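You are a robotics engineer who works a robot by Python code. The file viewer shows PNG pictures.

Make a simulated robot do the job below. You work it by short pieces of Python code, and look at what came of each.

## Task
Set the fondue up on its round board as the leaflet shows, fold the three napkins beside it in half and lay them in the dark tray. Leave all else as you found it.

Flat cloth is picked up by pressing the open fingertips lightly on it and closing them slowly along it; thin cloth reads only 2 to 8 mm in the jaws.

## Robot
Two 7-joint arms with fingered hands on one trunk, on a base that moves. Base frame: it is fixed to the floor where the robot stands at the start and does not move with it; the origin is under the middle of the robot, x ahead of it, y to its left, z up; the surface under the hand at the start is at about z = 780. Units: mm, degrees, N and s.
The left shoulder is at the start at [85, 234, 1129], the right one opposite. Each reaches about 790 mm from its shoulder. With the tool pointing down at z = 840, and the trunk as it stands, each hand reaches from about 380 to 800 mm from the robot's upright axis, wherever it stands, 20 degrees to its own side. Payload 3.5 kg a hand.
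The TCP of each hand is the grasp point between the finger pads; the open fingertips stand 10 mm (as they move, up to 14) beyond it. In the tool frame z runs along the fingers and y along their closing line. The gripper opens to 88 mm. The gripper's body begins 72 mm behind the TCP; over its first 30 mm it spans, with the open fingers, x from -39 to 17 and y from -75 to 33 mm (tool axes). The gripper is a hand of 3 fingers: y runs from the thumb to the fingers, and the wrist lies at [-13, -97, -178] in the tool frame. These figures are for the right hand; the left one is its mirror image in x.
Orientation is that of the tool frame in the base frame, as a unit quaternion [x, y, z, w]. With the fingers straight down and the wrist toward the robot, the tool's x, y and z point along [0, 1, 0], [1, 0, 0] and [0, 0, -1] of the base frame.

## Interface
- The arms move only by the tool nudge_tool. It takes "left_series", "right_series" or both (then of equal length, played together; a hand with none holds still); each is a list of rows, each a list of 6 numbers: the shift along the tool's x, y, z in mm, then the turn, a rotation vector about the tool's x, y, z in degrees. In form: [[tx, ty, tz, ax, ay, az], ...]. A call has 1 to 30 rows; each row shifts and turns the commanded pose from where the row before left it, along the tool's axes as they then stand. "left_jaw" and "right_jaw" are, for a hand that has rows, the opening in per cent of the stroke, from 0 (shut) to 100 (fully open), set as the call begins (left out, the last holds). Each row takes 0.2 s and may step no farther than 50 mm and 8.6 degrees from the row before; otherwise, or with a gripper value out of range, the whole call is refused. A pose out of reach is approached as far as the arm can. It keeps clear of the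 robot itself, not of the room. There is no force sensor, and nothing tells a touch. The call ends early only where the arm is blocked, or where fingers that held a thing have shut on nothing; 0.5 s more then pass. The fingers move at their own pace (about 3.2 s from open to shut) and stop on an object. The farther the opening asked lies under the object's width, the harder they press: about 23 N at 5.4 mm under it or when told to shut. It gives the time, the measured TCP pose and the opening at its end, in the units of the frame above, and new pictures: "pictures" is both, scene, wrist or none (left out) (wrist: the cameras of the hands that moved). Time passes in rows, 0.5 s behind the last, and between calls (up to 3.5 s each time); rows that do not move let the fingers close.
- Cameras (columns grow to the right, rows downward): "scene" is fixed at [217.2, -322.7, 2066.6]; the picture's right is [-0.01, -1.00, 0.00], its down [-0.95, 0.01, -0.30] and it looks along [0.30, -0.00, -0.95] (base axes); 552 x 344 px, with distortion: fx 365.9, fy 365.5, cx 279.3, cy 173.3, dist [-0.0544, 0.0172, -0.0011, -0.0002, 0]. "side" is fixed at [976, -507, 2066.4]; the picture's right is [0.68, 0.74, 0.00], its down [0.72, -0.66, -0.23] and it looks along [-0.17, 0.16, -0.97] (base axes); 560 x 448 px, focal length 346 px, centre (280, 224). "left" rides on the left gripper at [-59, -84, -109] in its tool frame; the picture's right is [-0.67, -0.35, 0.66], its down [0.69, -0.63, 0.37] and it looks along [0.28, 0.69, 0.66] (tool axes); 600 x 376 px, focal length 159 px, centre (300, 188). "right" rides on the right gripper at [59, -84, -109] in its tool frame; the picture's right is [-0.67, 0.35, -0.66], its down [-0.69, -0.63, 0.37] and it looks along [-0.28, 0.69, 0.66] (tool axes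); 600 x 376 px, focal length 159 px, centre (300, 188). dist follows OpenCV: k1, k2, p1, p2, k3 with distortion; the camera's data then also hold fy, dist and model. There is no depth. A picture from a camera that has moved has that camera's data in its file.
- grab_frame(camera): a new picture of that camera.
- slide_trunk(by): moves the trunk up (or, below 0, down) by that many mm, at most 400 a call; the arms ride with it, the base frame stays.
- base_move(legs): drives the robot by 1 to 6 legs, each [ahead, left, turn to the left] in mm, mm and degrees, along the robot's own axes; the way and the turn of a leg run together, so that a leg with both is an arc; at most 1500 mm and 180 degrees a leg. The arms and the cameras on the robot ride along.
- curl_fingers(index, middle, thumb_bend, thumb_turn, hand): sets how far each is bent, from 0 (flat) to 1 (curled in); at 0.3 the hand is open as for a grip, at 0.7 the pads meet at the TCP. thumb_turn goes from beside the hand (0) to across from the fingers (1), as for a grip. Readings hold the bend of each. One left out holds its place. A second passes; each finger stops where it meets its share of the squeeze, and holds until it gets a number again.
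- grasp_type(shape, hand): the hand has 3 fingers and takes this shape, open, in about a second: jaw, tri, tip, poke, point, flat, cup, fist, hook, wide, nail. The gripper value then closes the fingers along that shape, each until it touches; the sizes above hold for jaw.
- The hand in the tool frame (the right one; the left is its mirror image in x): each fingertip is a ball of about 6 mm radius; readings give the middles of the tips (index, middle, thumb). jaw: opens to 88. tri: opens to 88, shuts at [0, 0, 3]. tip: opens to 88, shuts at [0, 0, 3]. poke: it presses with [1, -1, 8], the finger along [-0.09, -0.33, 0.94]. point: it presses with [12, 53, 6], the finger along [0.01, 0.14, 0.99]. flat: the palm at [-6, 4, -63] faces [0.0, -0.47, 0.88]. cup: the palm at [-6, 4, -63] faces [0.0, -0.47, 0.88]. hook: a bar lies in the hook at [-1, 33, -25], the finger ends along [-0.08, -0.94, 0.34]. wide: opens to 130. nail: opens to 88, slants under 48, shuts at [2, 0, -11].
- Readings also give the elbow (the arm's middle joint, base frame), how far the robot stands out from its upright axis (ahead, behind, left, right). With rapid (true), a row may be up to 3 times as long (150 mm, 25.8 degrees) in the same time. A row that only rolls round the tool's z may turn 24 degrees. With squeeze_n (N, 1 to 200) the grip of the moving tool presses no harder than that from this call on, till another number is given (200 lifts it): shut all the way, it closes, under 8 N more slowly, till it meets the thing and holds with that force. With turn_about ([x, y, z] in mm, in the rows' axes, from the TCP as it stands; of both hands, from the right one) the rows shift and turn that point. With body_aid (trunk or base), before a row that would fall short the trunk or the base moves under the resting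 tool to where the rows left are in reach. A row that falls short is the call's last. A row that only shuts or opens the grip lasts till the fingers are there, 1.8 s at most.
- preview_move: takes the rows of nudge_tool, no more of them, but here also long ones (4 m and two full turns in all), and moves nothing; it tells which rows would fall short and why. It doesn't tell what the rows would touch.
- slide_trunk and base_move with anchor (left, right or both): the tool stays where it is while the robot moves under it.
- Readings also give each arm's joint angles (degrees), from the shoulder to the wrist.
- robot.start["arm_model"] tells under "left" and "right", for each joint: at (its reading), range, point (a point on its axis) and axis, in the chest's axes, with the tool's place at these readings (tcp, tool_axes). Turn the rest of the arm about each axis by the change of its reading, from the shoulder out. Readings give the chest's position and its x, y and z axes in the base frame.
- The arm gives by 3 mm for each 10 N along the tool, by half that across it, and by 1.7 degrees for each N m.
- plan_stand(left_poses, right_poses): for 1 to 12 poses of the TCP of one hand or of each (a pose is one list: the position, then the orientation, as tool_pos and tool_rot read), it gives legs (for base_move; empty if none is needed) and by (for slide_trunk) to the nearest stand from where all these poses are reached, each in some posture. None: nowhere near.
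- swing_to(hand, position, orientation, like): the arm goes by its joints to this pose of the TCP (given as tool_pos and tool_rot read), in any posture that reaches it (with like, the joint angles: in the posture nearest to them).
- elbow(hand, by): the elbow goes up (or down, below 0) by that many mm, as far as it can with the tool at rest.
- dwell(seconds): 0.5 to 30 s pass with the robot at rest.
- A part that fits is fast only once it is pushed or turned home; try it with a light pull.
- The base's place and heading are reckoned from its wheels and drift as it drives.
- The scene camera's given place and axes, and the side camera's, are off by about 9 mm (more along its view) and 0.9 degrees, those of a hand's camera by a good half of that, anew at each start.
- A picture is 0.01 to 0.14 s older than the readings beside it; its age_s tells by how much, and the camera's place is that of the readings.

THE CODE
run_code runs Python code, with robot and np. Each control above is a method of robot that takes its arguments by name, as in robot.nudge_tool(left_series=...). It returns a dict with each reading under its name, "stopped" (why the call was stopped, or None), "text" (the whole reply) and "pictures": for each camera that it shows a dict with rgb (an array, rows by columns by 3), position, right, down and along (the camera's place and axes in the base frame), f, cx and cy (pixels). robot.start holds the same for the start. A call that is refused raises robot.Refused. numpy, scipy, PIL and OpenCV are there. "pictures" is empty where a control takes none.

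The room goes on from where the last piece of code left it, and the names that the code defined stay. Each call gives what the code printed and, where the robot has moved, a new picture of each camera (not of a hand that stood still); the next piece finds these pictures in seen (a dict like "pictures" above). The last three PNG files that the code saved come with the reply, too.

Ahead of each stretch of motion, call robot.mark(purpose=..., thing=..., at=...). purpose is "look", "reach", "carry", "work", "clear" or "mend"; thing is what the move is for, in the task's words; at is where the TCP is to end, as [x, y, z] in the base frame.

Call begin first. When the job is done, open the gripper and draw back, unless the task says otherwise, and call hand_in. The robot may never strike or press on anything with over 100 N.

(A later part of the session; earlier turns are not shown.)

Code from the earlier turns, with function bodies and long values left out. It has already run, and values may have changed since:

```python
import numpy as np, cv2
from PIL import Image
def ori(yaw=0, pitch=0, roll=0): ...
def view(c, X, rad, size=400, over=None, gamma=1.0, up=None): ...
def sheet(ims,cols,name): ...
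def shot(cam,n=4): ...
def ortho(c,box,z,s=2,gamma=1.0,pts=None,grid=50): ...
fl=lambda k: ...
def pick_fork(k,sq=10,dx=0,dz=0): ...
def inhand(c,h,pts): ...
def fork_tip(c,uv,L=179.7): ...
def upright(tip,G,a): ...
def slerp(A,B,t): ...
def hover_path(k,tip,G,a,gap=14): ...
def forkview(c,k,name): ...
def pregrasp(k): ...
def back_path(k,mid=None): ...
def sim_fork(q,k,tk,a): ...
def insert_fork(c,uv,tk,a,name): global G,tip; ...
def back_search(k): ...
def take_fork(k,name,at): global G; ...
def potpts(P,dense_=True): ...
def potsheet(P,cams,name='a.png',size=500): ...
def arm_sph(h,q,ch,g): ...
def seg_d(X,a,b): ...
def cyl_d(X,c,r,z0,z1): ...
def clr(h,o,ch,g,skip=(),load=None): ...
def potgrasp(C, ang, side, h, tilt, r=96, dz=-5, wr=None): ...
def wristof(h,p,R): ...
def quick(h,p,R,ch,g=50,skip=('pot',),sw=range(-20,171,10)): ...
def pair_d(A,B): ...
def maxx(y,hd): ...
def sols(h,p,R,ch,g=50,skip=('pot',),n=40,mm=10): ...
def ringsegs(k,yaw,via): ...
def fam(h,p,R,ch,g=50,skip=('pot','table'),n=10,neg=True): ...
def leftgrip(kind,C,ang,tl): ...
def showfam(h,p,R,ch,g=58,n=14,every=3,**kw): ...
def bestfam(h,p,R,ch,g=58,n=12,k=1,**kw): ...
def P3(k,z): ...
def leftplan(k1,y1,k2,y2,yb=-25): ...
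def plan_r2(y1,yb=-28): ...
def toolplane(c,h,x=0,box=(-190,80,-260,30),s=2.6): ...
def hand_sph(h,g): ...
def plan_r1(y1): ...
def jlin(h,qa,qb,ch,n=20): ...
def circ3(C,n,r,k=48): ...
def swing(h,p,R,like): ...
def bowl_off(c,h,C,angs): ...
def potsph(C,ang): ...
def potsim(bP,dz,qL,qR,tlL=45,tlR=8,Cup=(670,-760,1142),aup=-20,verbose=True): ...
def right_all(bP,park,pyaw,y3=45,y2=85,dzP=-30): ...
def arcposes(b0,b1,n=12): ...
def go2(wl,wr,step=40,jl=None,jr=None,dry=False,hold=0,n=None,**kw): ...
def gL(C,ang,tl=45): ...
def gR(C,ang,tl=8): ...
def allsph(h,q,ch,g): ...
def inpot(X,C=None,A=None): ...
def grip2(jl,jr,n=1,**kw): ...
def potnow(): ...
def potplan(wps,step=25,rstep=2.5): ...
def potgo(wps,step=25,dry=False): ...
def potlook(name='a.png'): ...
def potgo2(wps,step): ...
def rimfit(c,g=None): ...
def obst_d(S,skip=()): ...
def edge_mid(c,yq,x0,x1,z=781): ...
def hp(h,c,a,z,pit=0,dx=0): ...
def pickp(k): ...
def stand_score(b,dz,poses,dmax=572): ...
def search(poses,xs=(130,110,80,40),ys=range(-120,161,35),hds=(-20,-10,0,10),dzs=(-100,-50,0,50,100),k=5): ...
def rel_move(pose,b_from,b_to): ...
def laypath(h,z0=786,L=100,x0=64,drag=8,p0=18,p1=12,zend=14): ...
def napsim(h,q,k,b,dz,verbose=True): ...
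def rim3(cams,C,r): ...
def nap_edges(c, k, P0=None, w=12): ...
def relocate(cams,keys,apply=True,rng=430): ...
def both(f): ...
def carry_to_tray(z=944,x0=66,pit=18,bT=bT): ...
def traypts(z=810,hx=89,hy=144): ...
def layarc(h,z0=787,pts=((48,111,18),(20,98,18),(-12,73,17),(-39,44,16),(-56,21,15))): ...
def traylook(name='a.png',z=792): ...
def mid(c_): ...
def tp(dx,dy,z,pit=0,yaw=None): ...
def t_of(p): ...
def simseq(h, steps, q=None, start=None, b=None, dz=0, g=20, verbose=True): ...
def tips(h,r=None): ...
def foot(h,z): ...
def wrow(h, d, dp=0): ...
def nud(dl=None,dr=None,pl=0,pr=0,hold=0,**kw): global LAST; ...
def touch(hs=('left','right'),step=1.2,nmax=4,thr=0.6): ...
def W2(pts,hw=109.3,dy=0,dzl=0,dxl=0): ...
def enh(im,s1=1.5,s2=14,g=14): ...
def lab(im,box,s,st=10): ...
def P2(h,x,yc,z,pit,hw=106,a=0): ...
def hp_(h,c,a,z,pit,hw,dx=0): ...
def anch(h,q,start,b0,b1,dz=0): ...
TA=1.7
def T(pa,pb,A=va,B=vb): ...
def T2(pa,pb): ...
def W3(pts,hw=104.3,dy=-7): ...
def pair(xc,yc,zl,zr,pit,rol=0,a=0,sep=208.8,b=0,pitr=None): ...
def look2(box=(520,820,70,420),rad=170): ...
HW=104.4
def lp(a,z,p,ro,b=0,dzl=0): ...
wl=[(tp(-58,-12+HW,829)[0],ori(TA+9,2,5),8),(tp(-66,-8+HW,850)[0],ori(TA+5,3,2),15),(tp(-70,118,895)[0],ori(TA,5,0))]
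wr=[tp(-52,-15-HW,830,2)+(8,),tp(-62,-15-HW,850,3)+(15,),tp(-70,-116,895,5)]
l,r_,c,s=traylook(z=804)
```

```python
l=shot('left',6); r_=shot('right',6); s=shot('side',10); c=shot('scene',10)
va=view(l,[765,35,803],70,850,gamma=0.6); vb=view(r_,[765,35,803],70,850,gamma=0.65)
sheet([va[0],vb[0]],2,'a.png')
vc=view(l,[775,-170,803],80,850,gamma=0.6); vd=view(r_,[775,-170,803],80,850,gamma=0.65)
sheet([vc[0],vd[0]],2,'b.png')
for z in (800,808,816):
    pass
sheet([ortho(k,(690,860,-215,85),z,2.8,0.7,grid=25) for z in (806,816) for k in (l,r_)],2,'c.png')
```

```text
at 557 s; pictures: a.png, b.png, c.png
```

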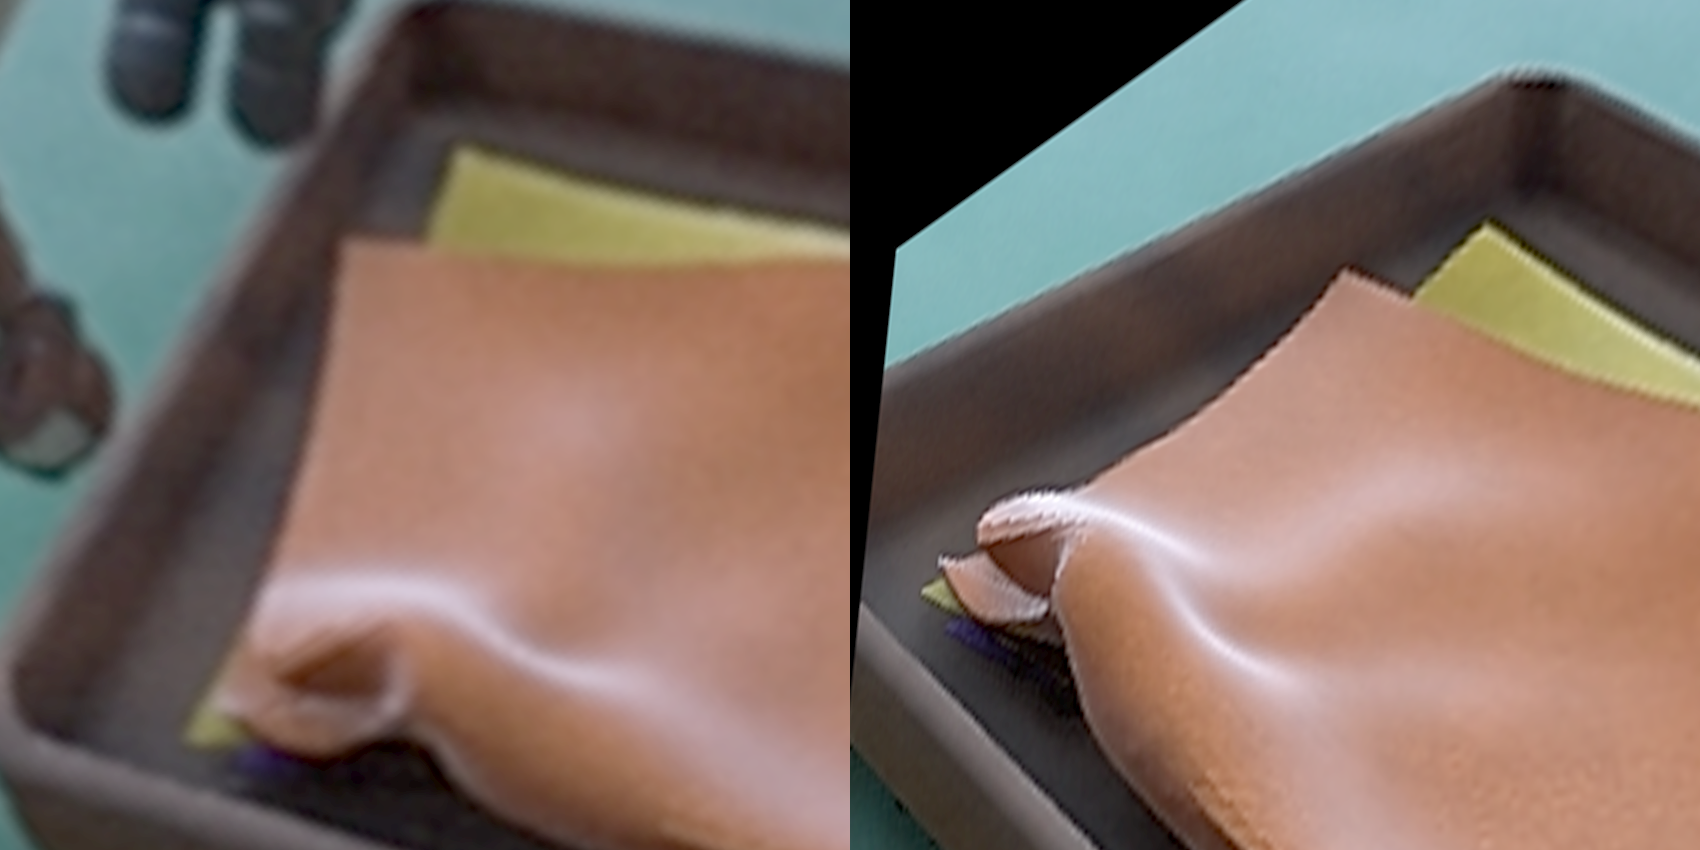

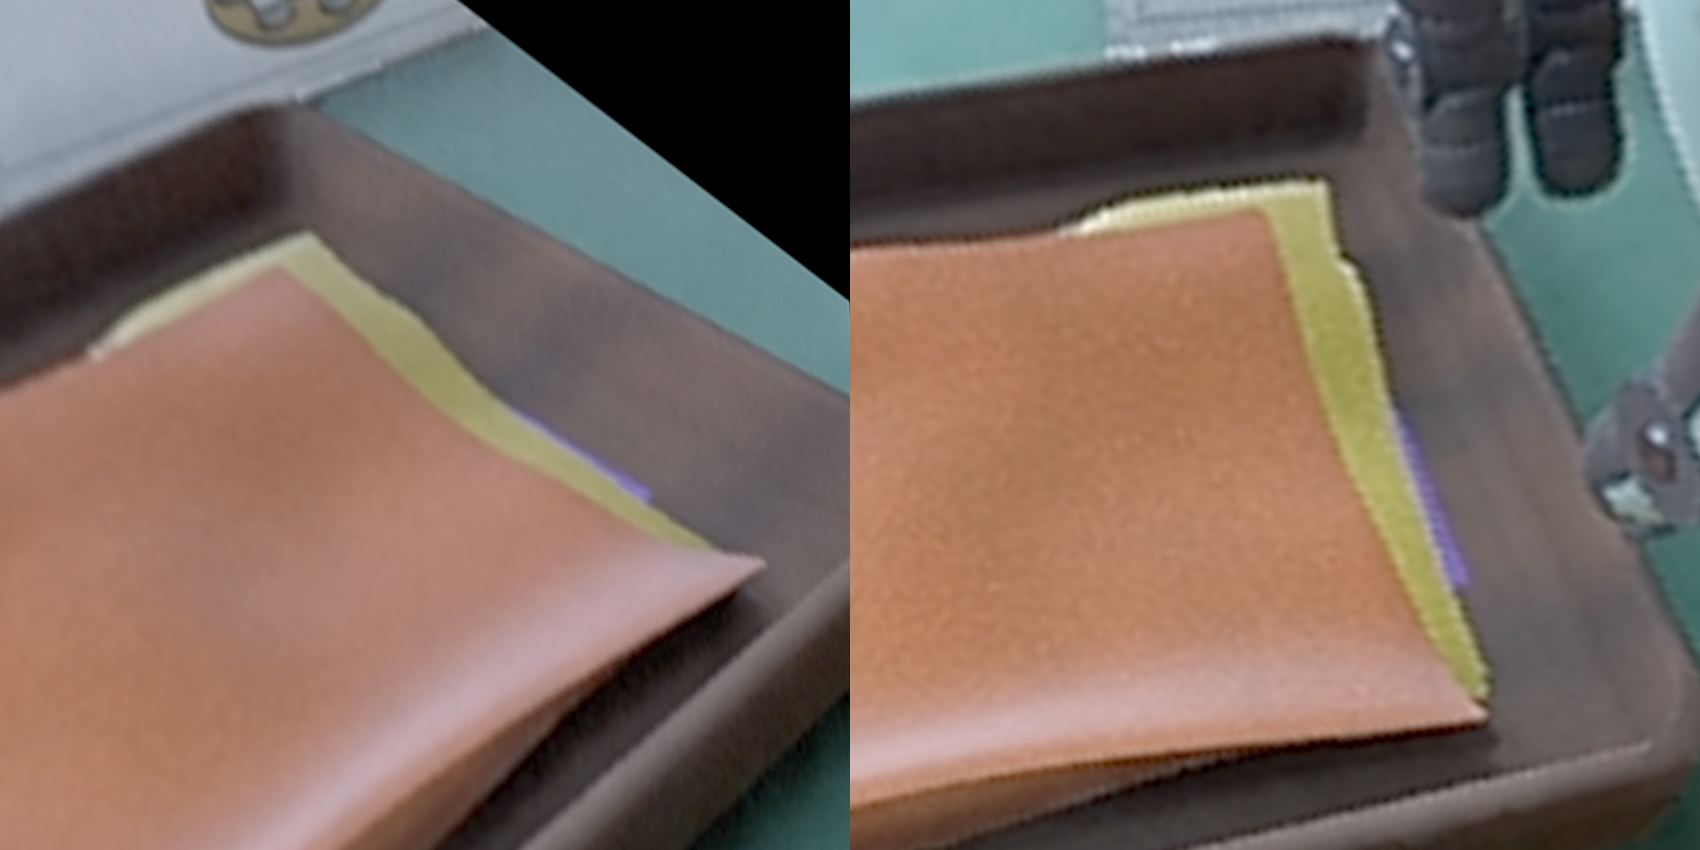

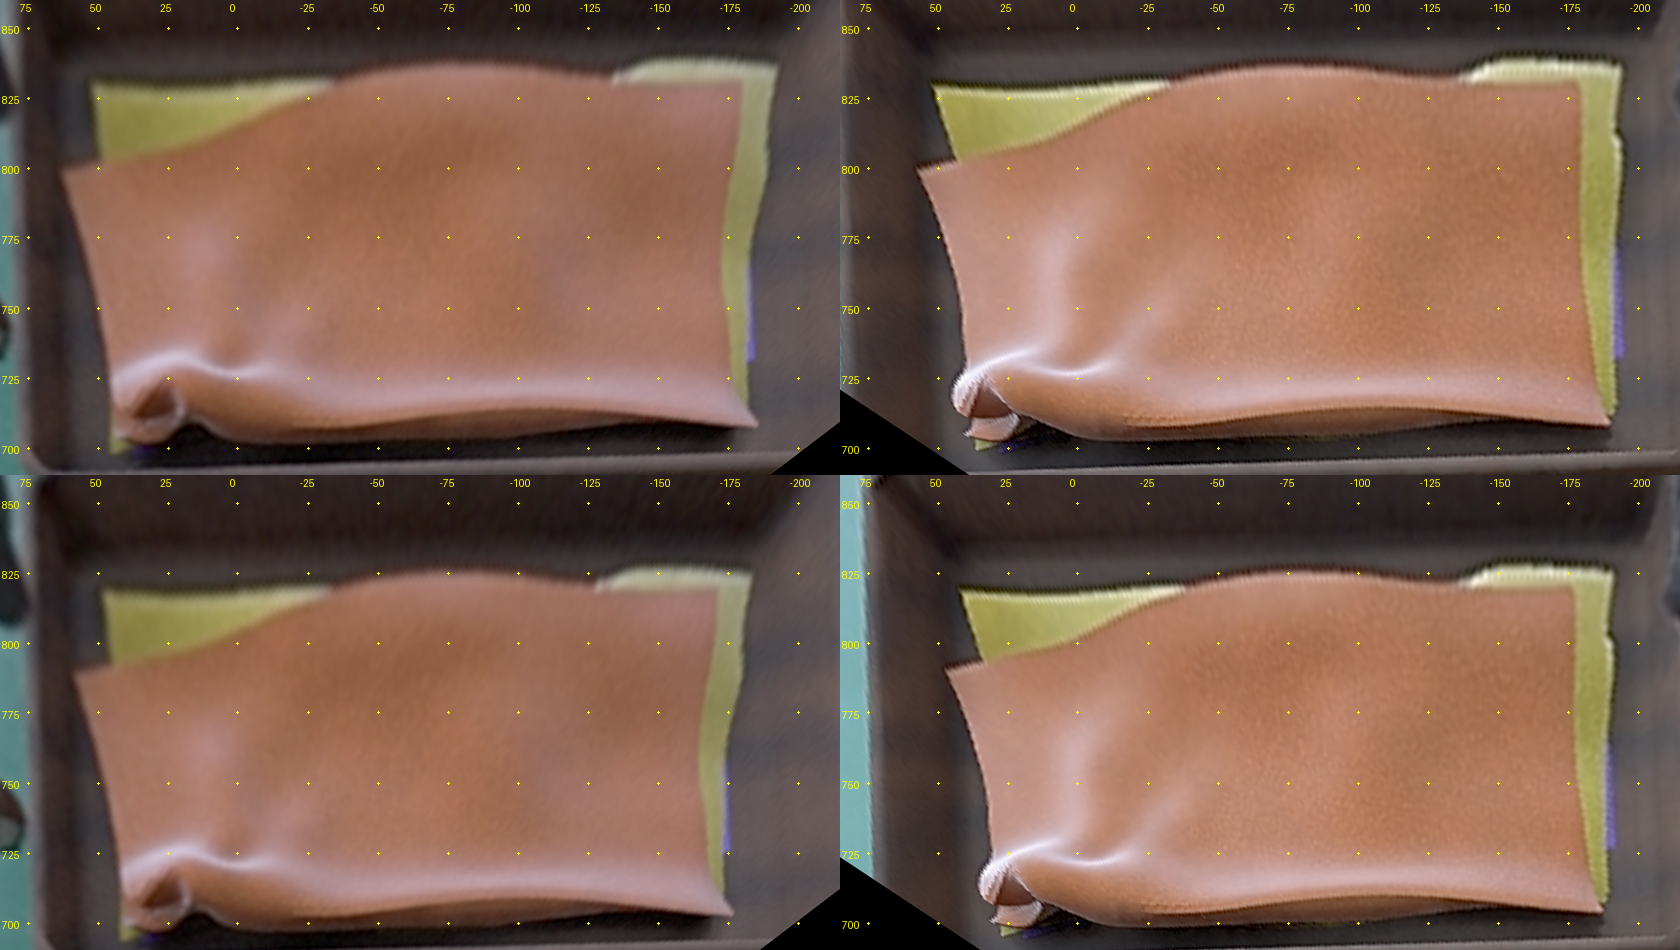

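```python
robot.mark(purpose='clear',thing='napkins in the tray',at=[630,-120,925])
wl=[(np.array([675,215,905.]),ori(-12,8))]; wr=[(np.array([630,-125,925.]),ori(0,8))]
simseq('left',[('away',wl)],g=80); simseq('right',[('away',wr)],g=80)
r=go2(wl,wr,step=28,jl=80,jr=80,hold=2)
l=shot('left',6); r_=shot('right',4); s=shot('side',8); c=shot('scene',8)
sheet([view(l,[770,40,800],85,850,gamma=0.6)[0],view(r_,[775,-70,800],170,850,gamma=0.65)[0]],2,'a.png')
sheet([view(s,[537,-438,860],260,850,gamma=0.9)[0],view(c,[537,-438,860],260,850,gamma=0.9)[0]],2,'b.png')
sheet([view(s,[783,-73,800],190,750,gamma=0.8)[0],view(c,[783,-73,800],190,750,gamma=0.8)[0]],2,'c.png')
```

```text
away q [61, 69, -53, 122, 63, -84, 94] elb [454, 523, 1072] | elb min z 1043 y 343..522 | marg [93, 57, 86, 22, 96, 55, 56] | min|j6| 84 d 352..461 {'fred': 257, 'board': 301, 'fyel': 302, 'pot': 337}
   away q [43, 15, -11, 116, 54, -123, 62] elb [327, -224, 885] | elb min z 884 y -254..-223 | marg [109, 38, 136, 28, 110, 41, 110] | min|j6| 100 d 376..469 {'fred': 28, 'board': 80, 'fyel': 85, 'pot': 95}
t 559.6 stopped: None
left [674.3 214.3 905.6] ypr [-11.7   8.2   0.1] gap 81.2 q [61.4, 68.9, -53.9, 122.6, 62.7, -85.1, 95.2] elbow [485.0, 508.0, 1075.0]
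right [ 630.1 -124.   925.1] ypr [-0.1  8.1 -0. ] gap 80.3 q [43.4, 15.2, -10.5, 115.6, 54.4, -122.4, 61.6] elbow [330.0, -233.0, 886.0]
at 560 s; pictures: scene, right, left, side, a.png, b.png, c.png
```

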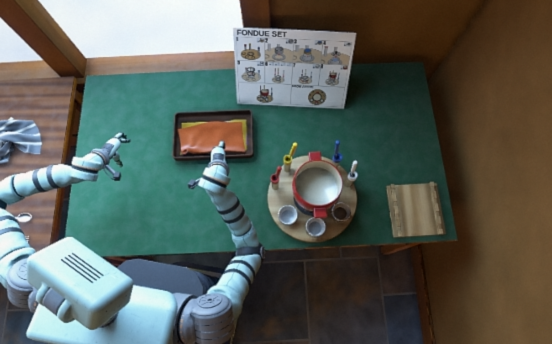

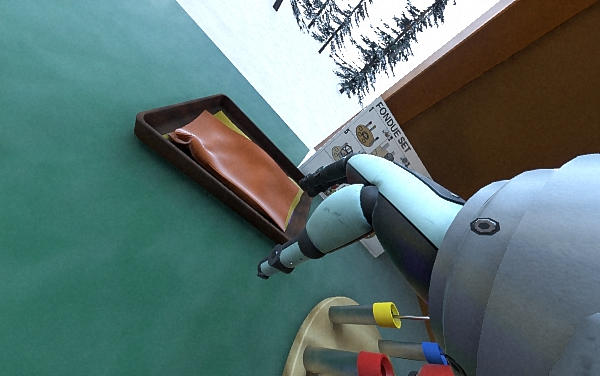

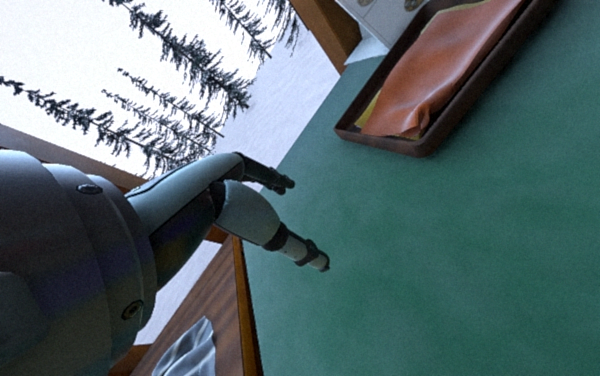

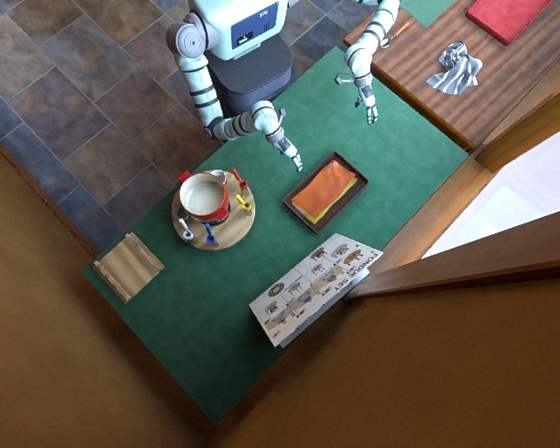

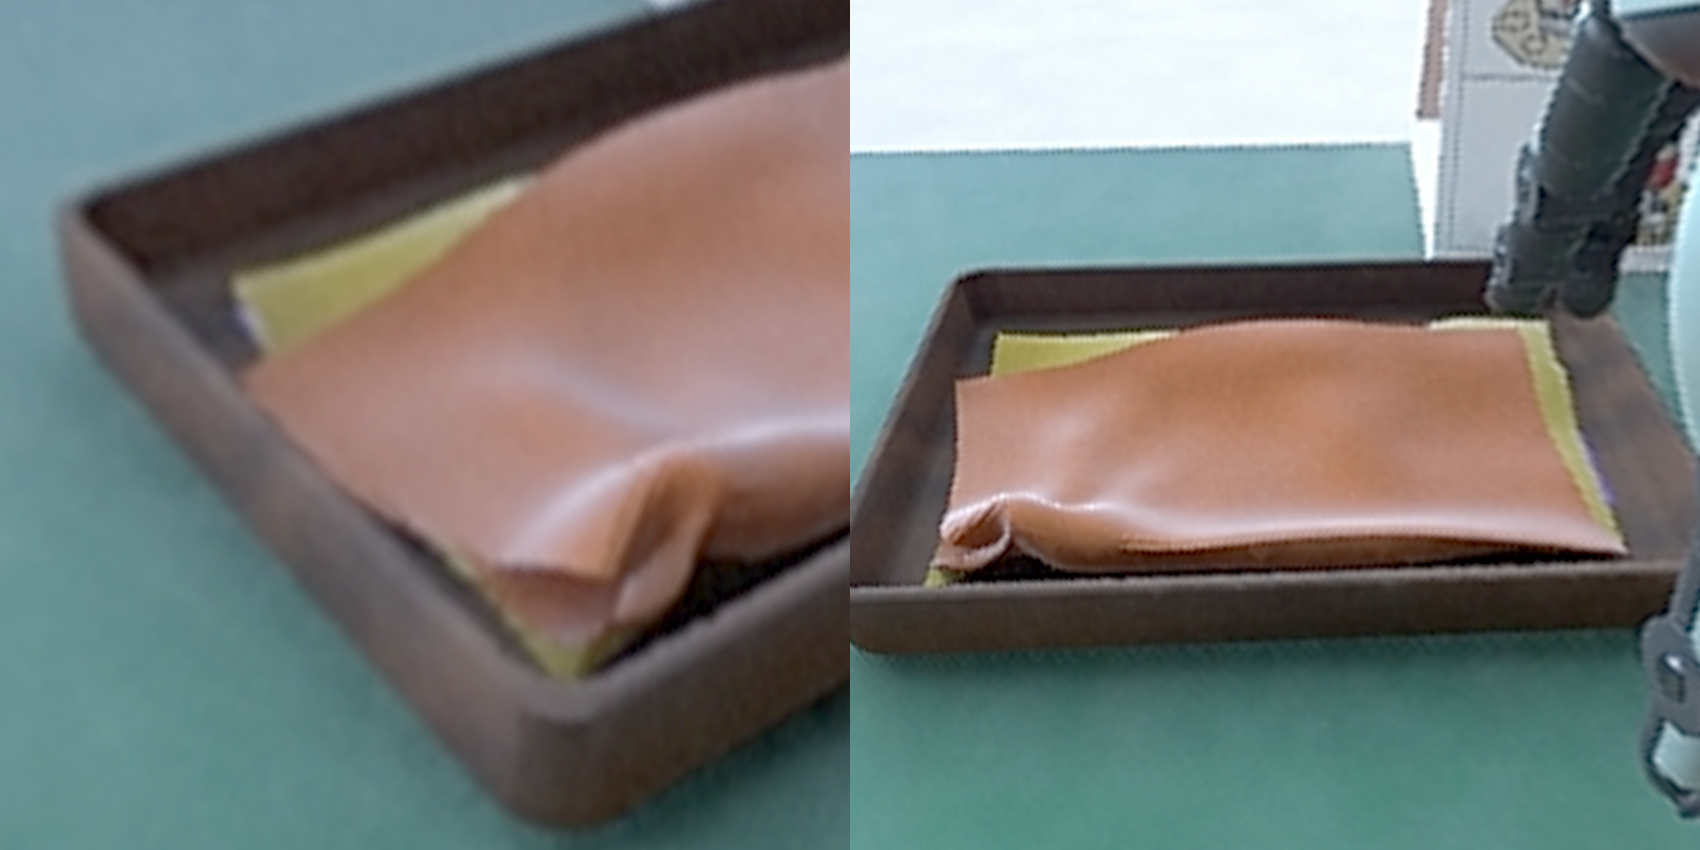

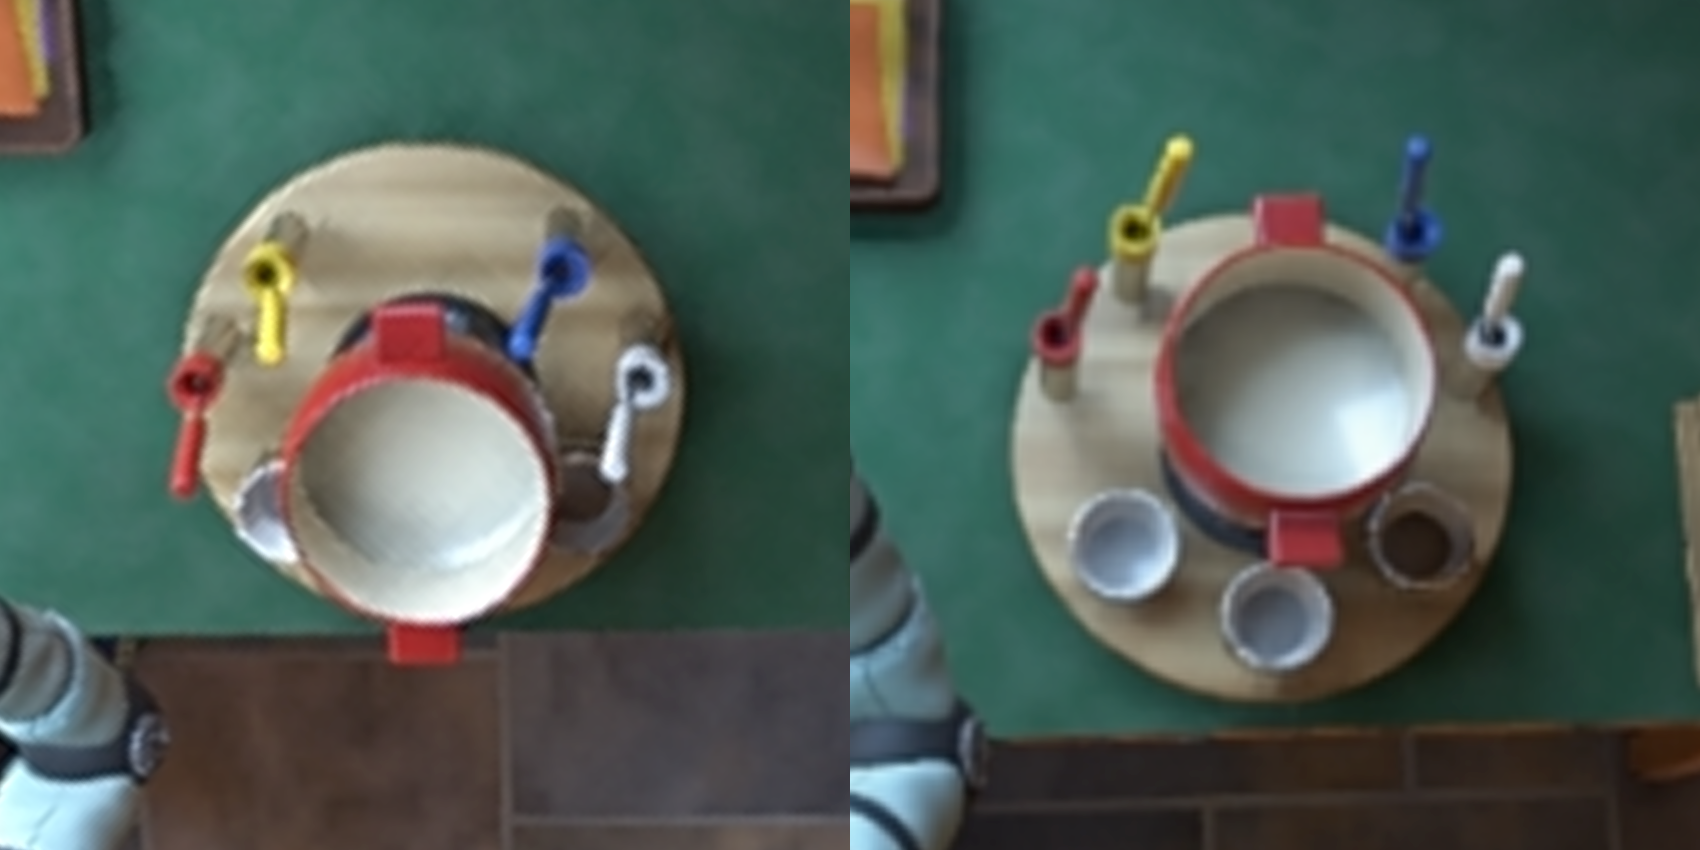

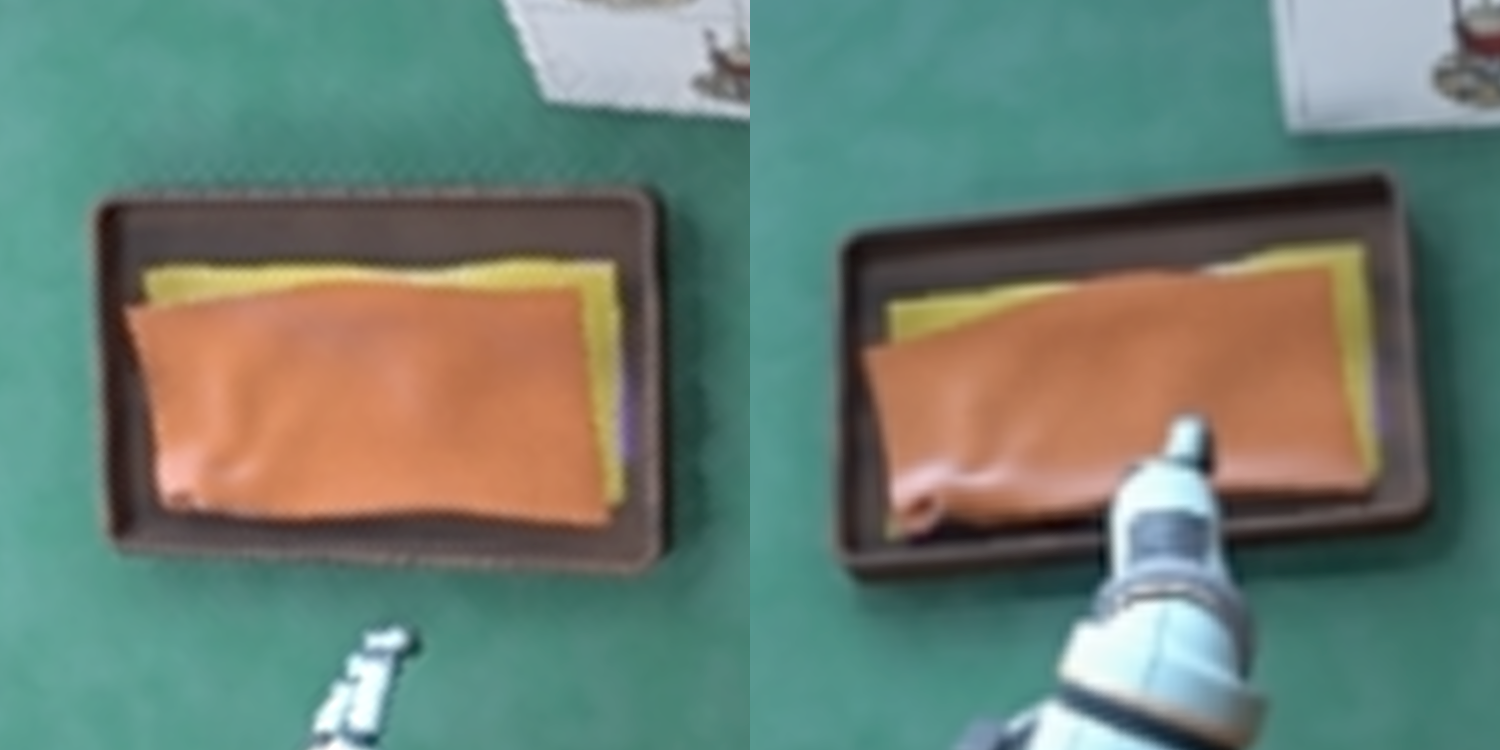

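```python
P0=robot.start['pictures']
ims=[]
for k,cam in (('scene',c),('side',s)):
    for a in (P0[k]['rgb'],cam['rgb']):
        ims.append(Image.fromarray(np.asarray(a).astype(np.uint8)).resize((840,int(840*a.shape[0]/a.shape[1])),Image.BICUBIC))
sheet(ims[:2],2,'a.png'); sheet(ims[2:],2,'b.png')
```

```text
at 560 s; pictures: a.png, b.png
```

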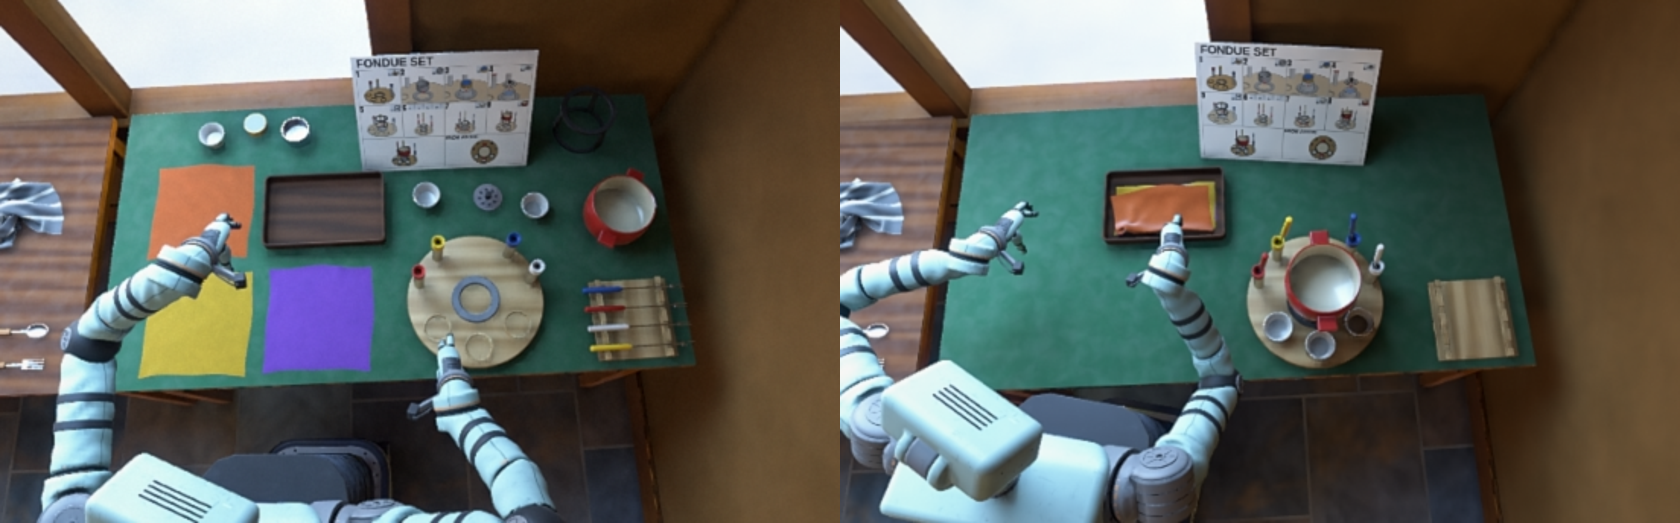

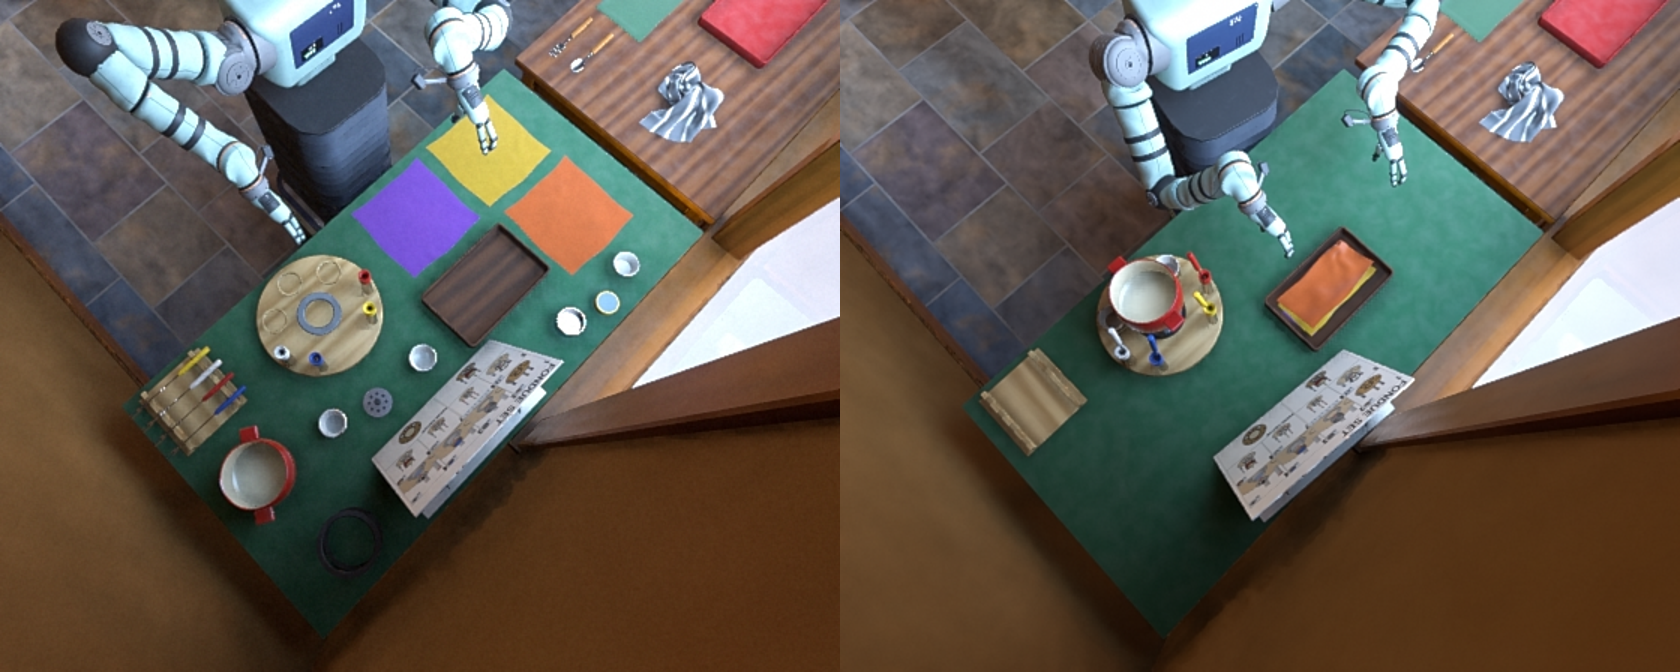

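```python
from PIL import Image
for c in ["scene","side"]:
    r = robot.grab_frame(camera=c)
    p = r["pictures"][c]
    im = Image.fromarray(np.asarray(p["rgb"]).astype("uint8"))
    im = im.resize((im.width*2, im.height*2), Image.LANCZOS)
    im.save(f"final_{c}.png")
print(r["text"][:800])
```

```text
taken
at 560 s; pictures: final_scene.png, final_side.png
```

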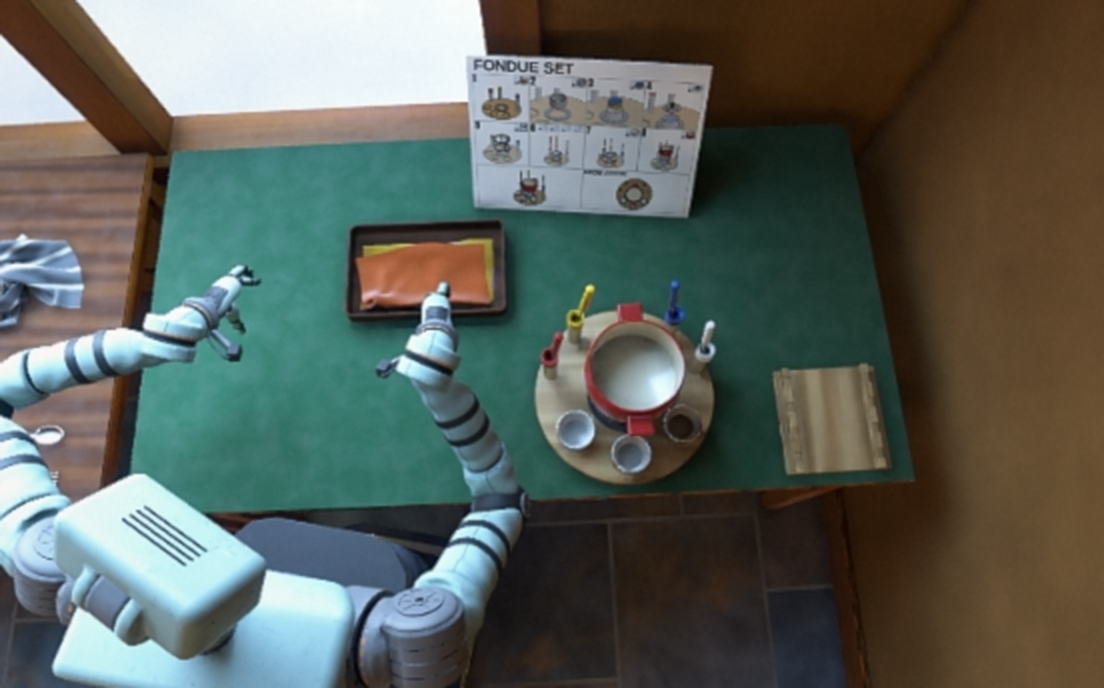

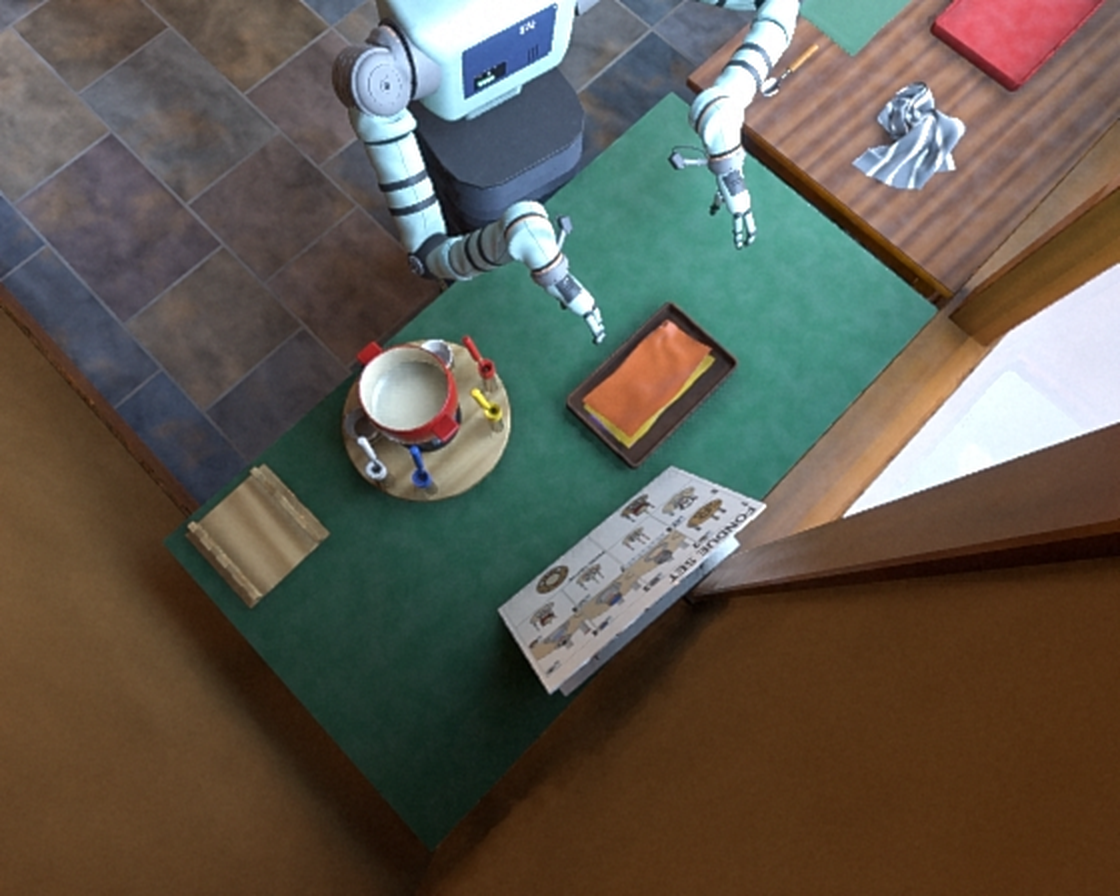

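Request:
hand_in()

```text
Handed in.
```

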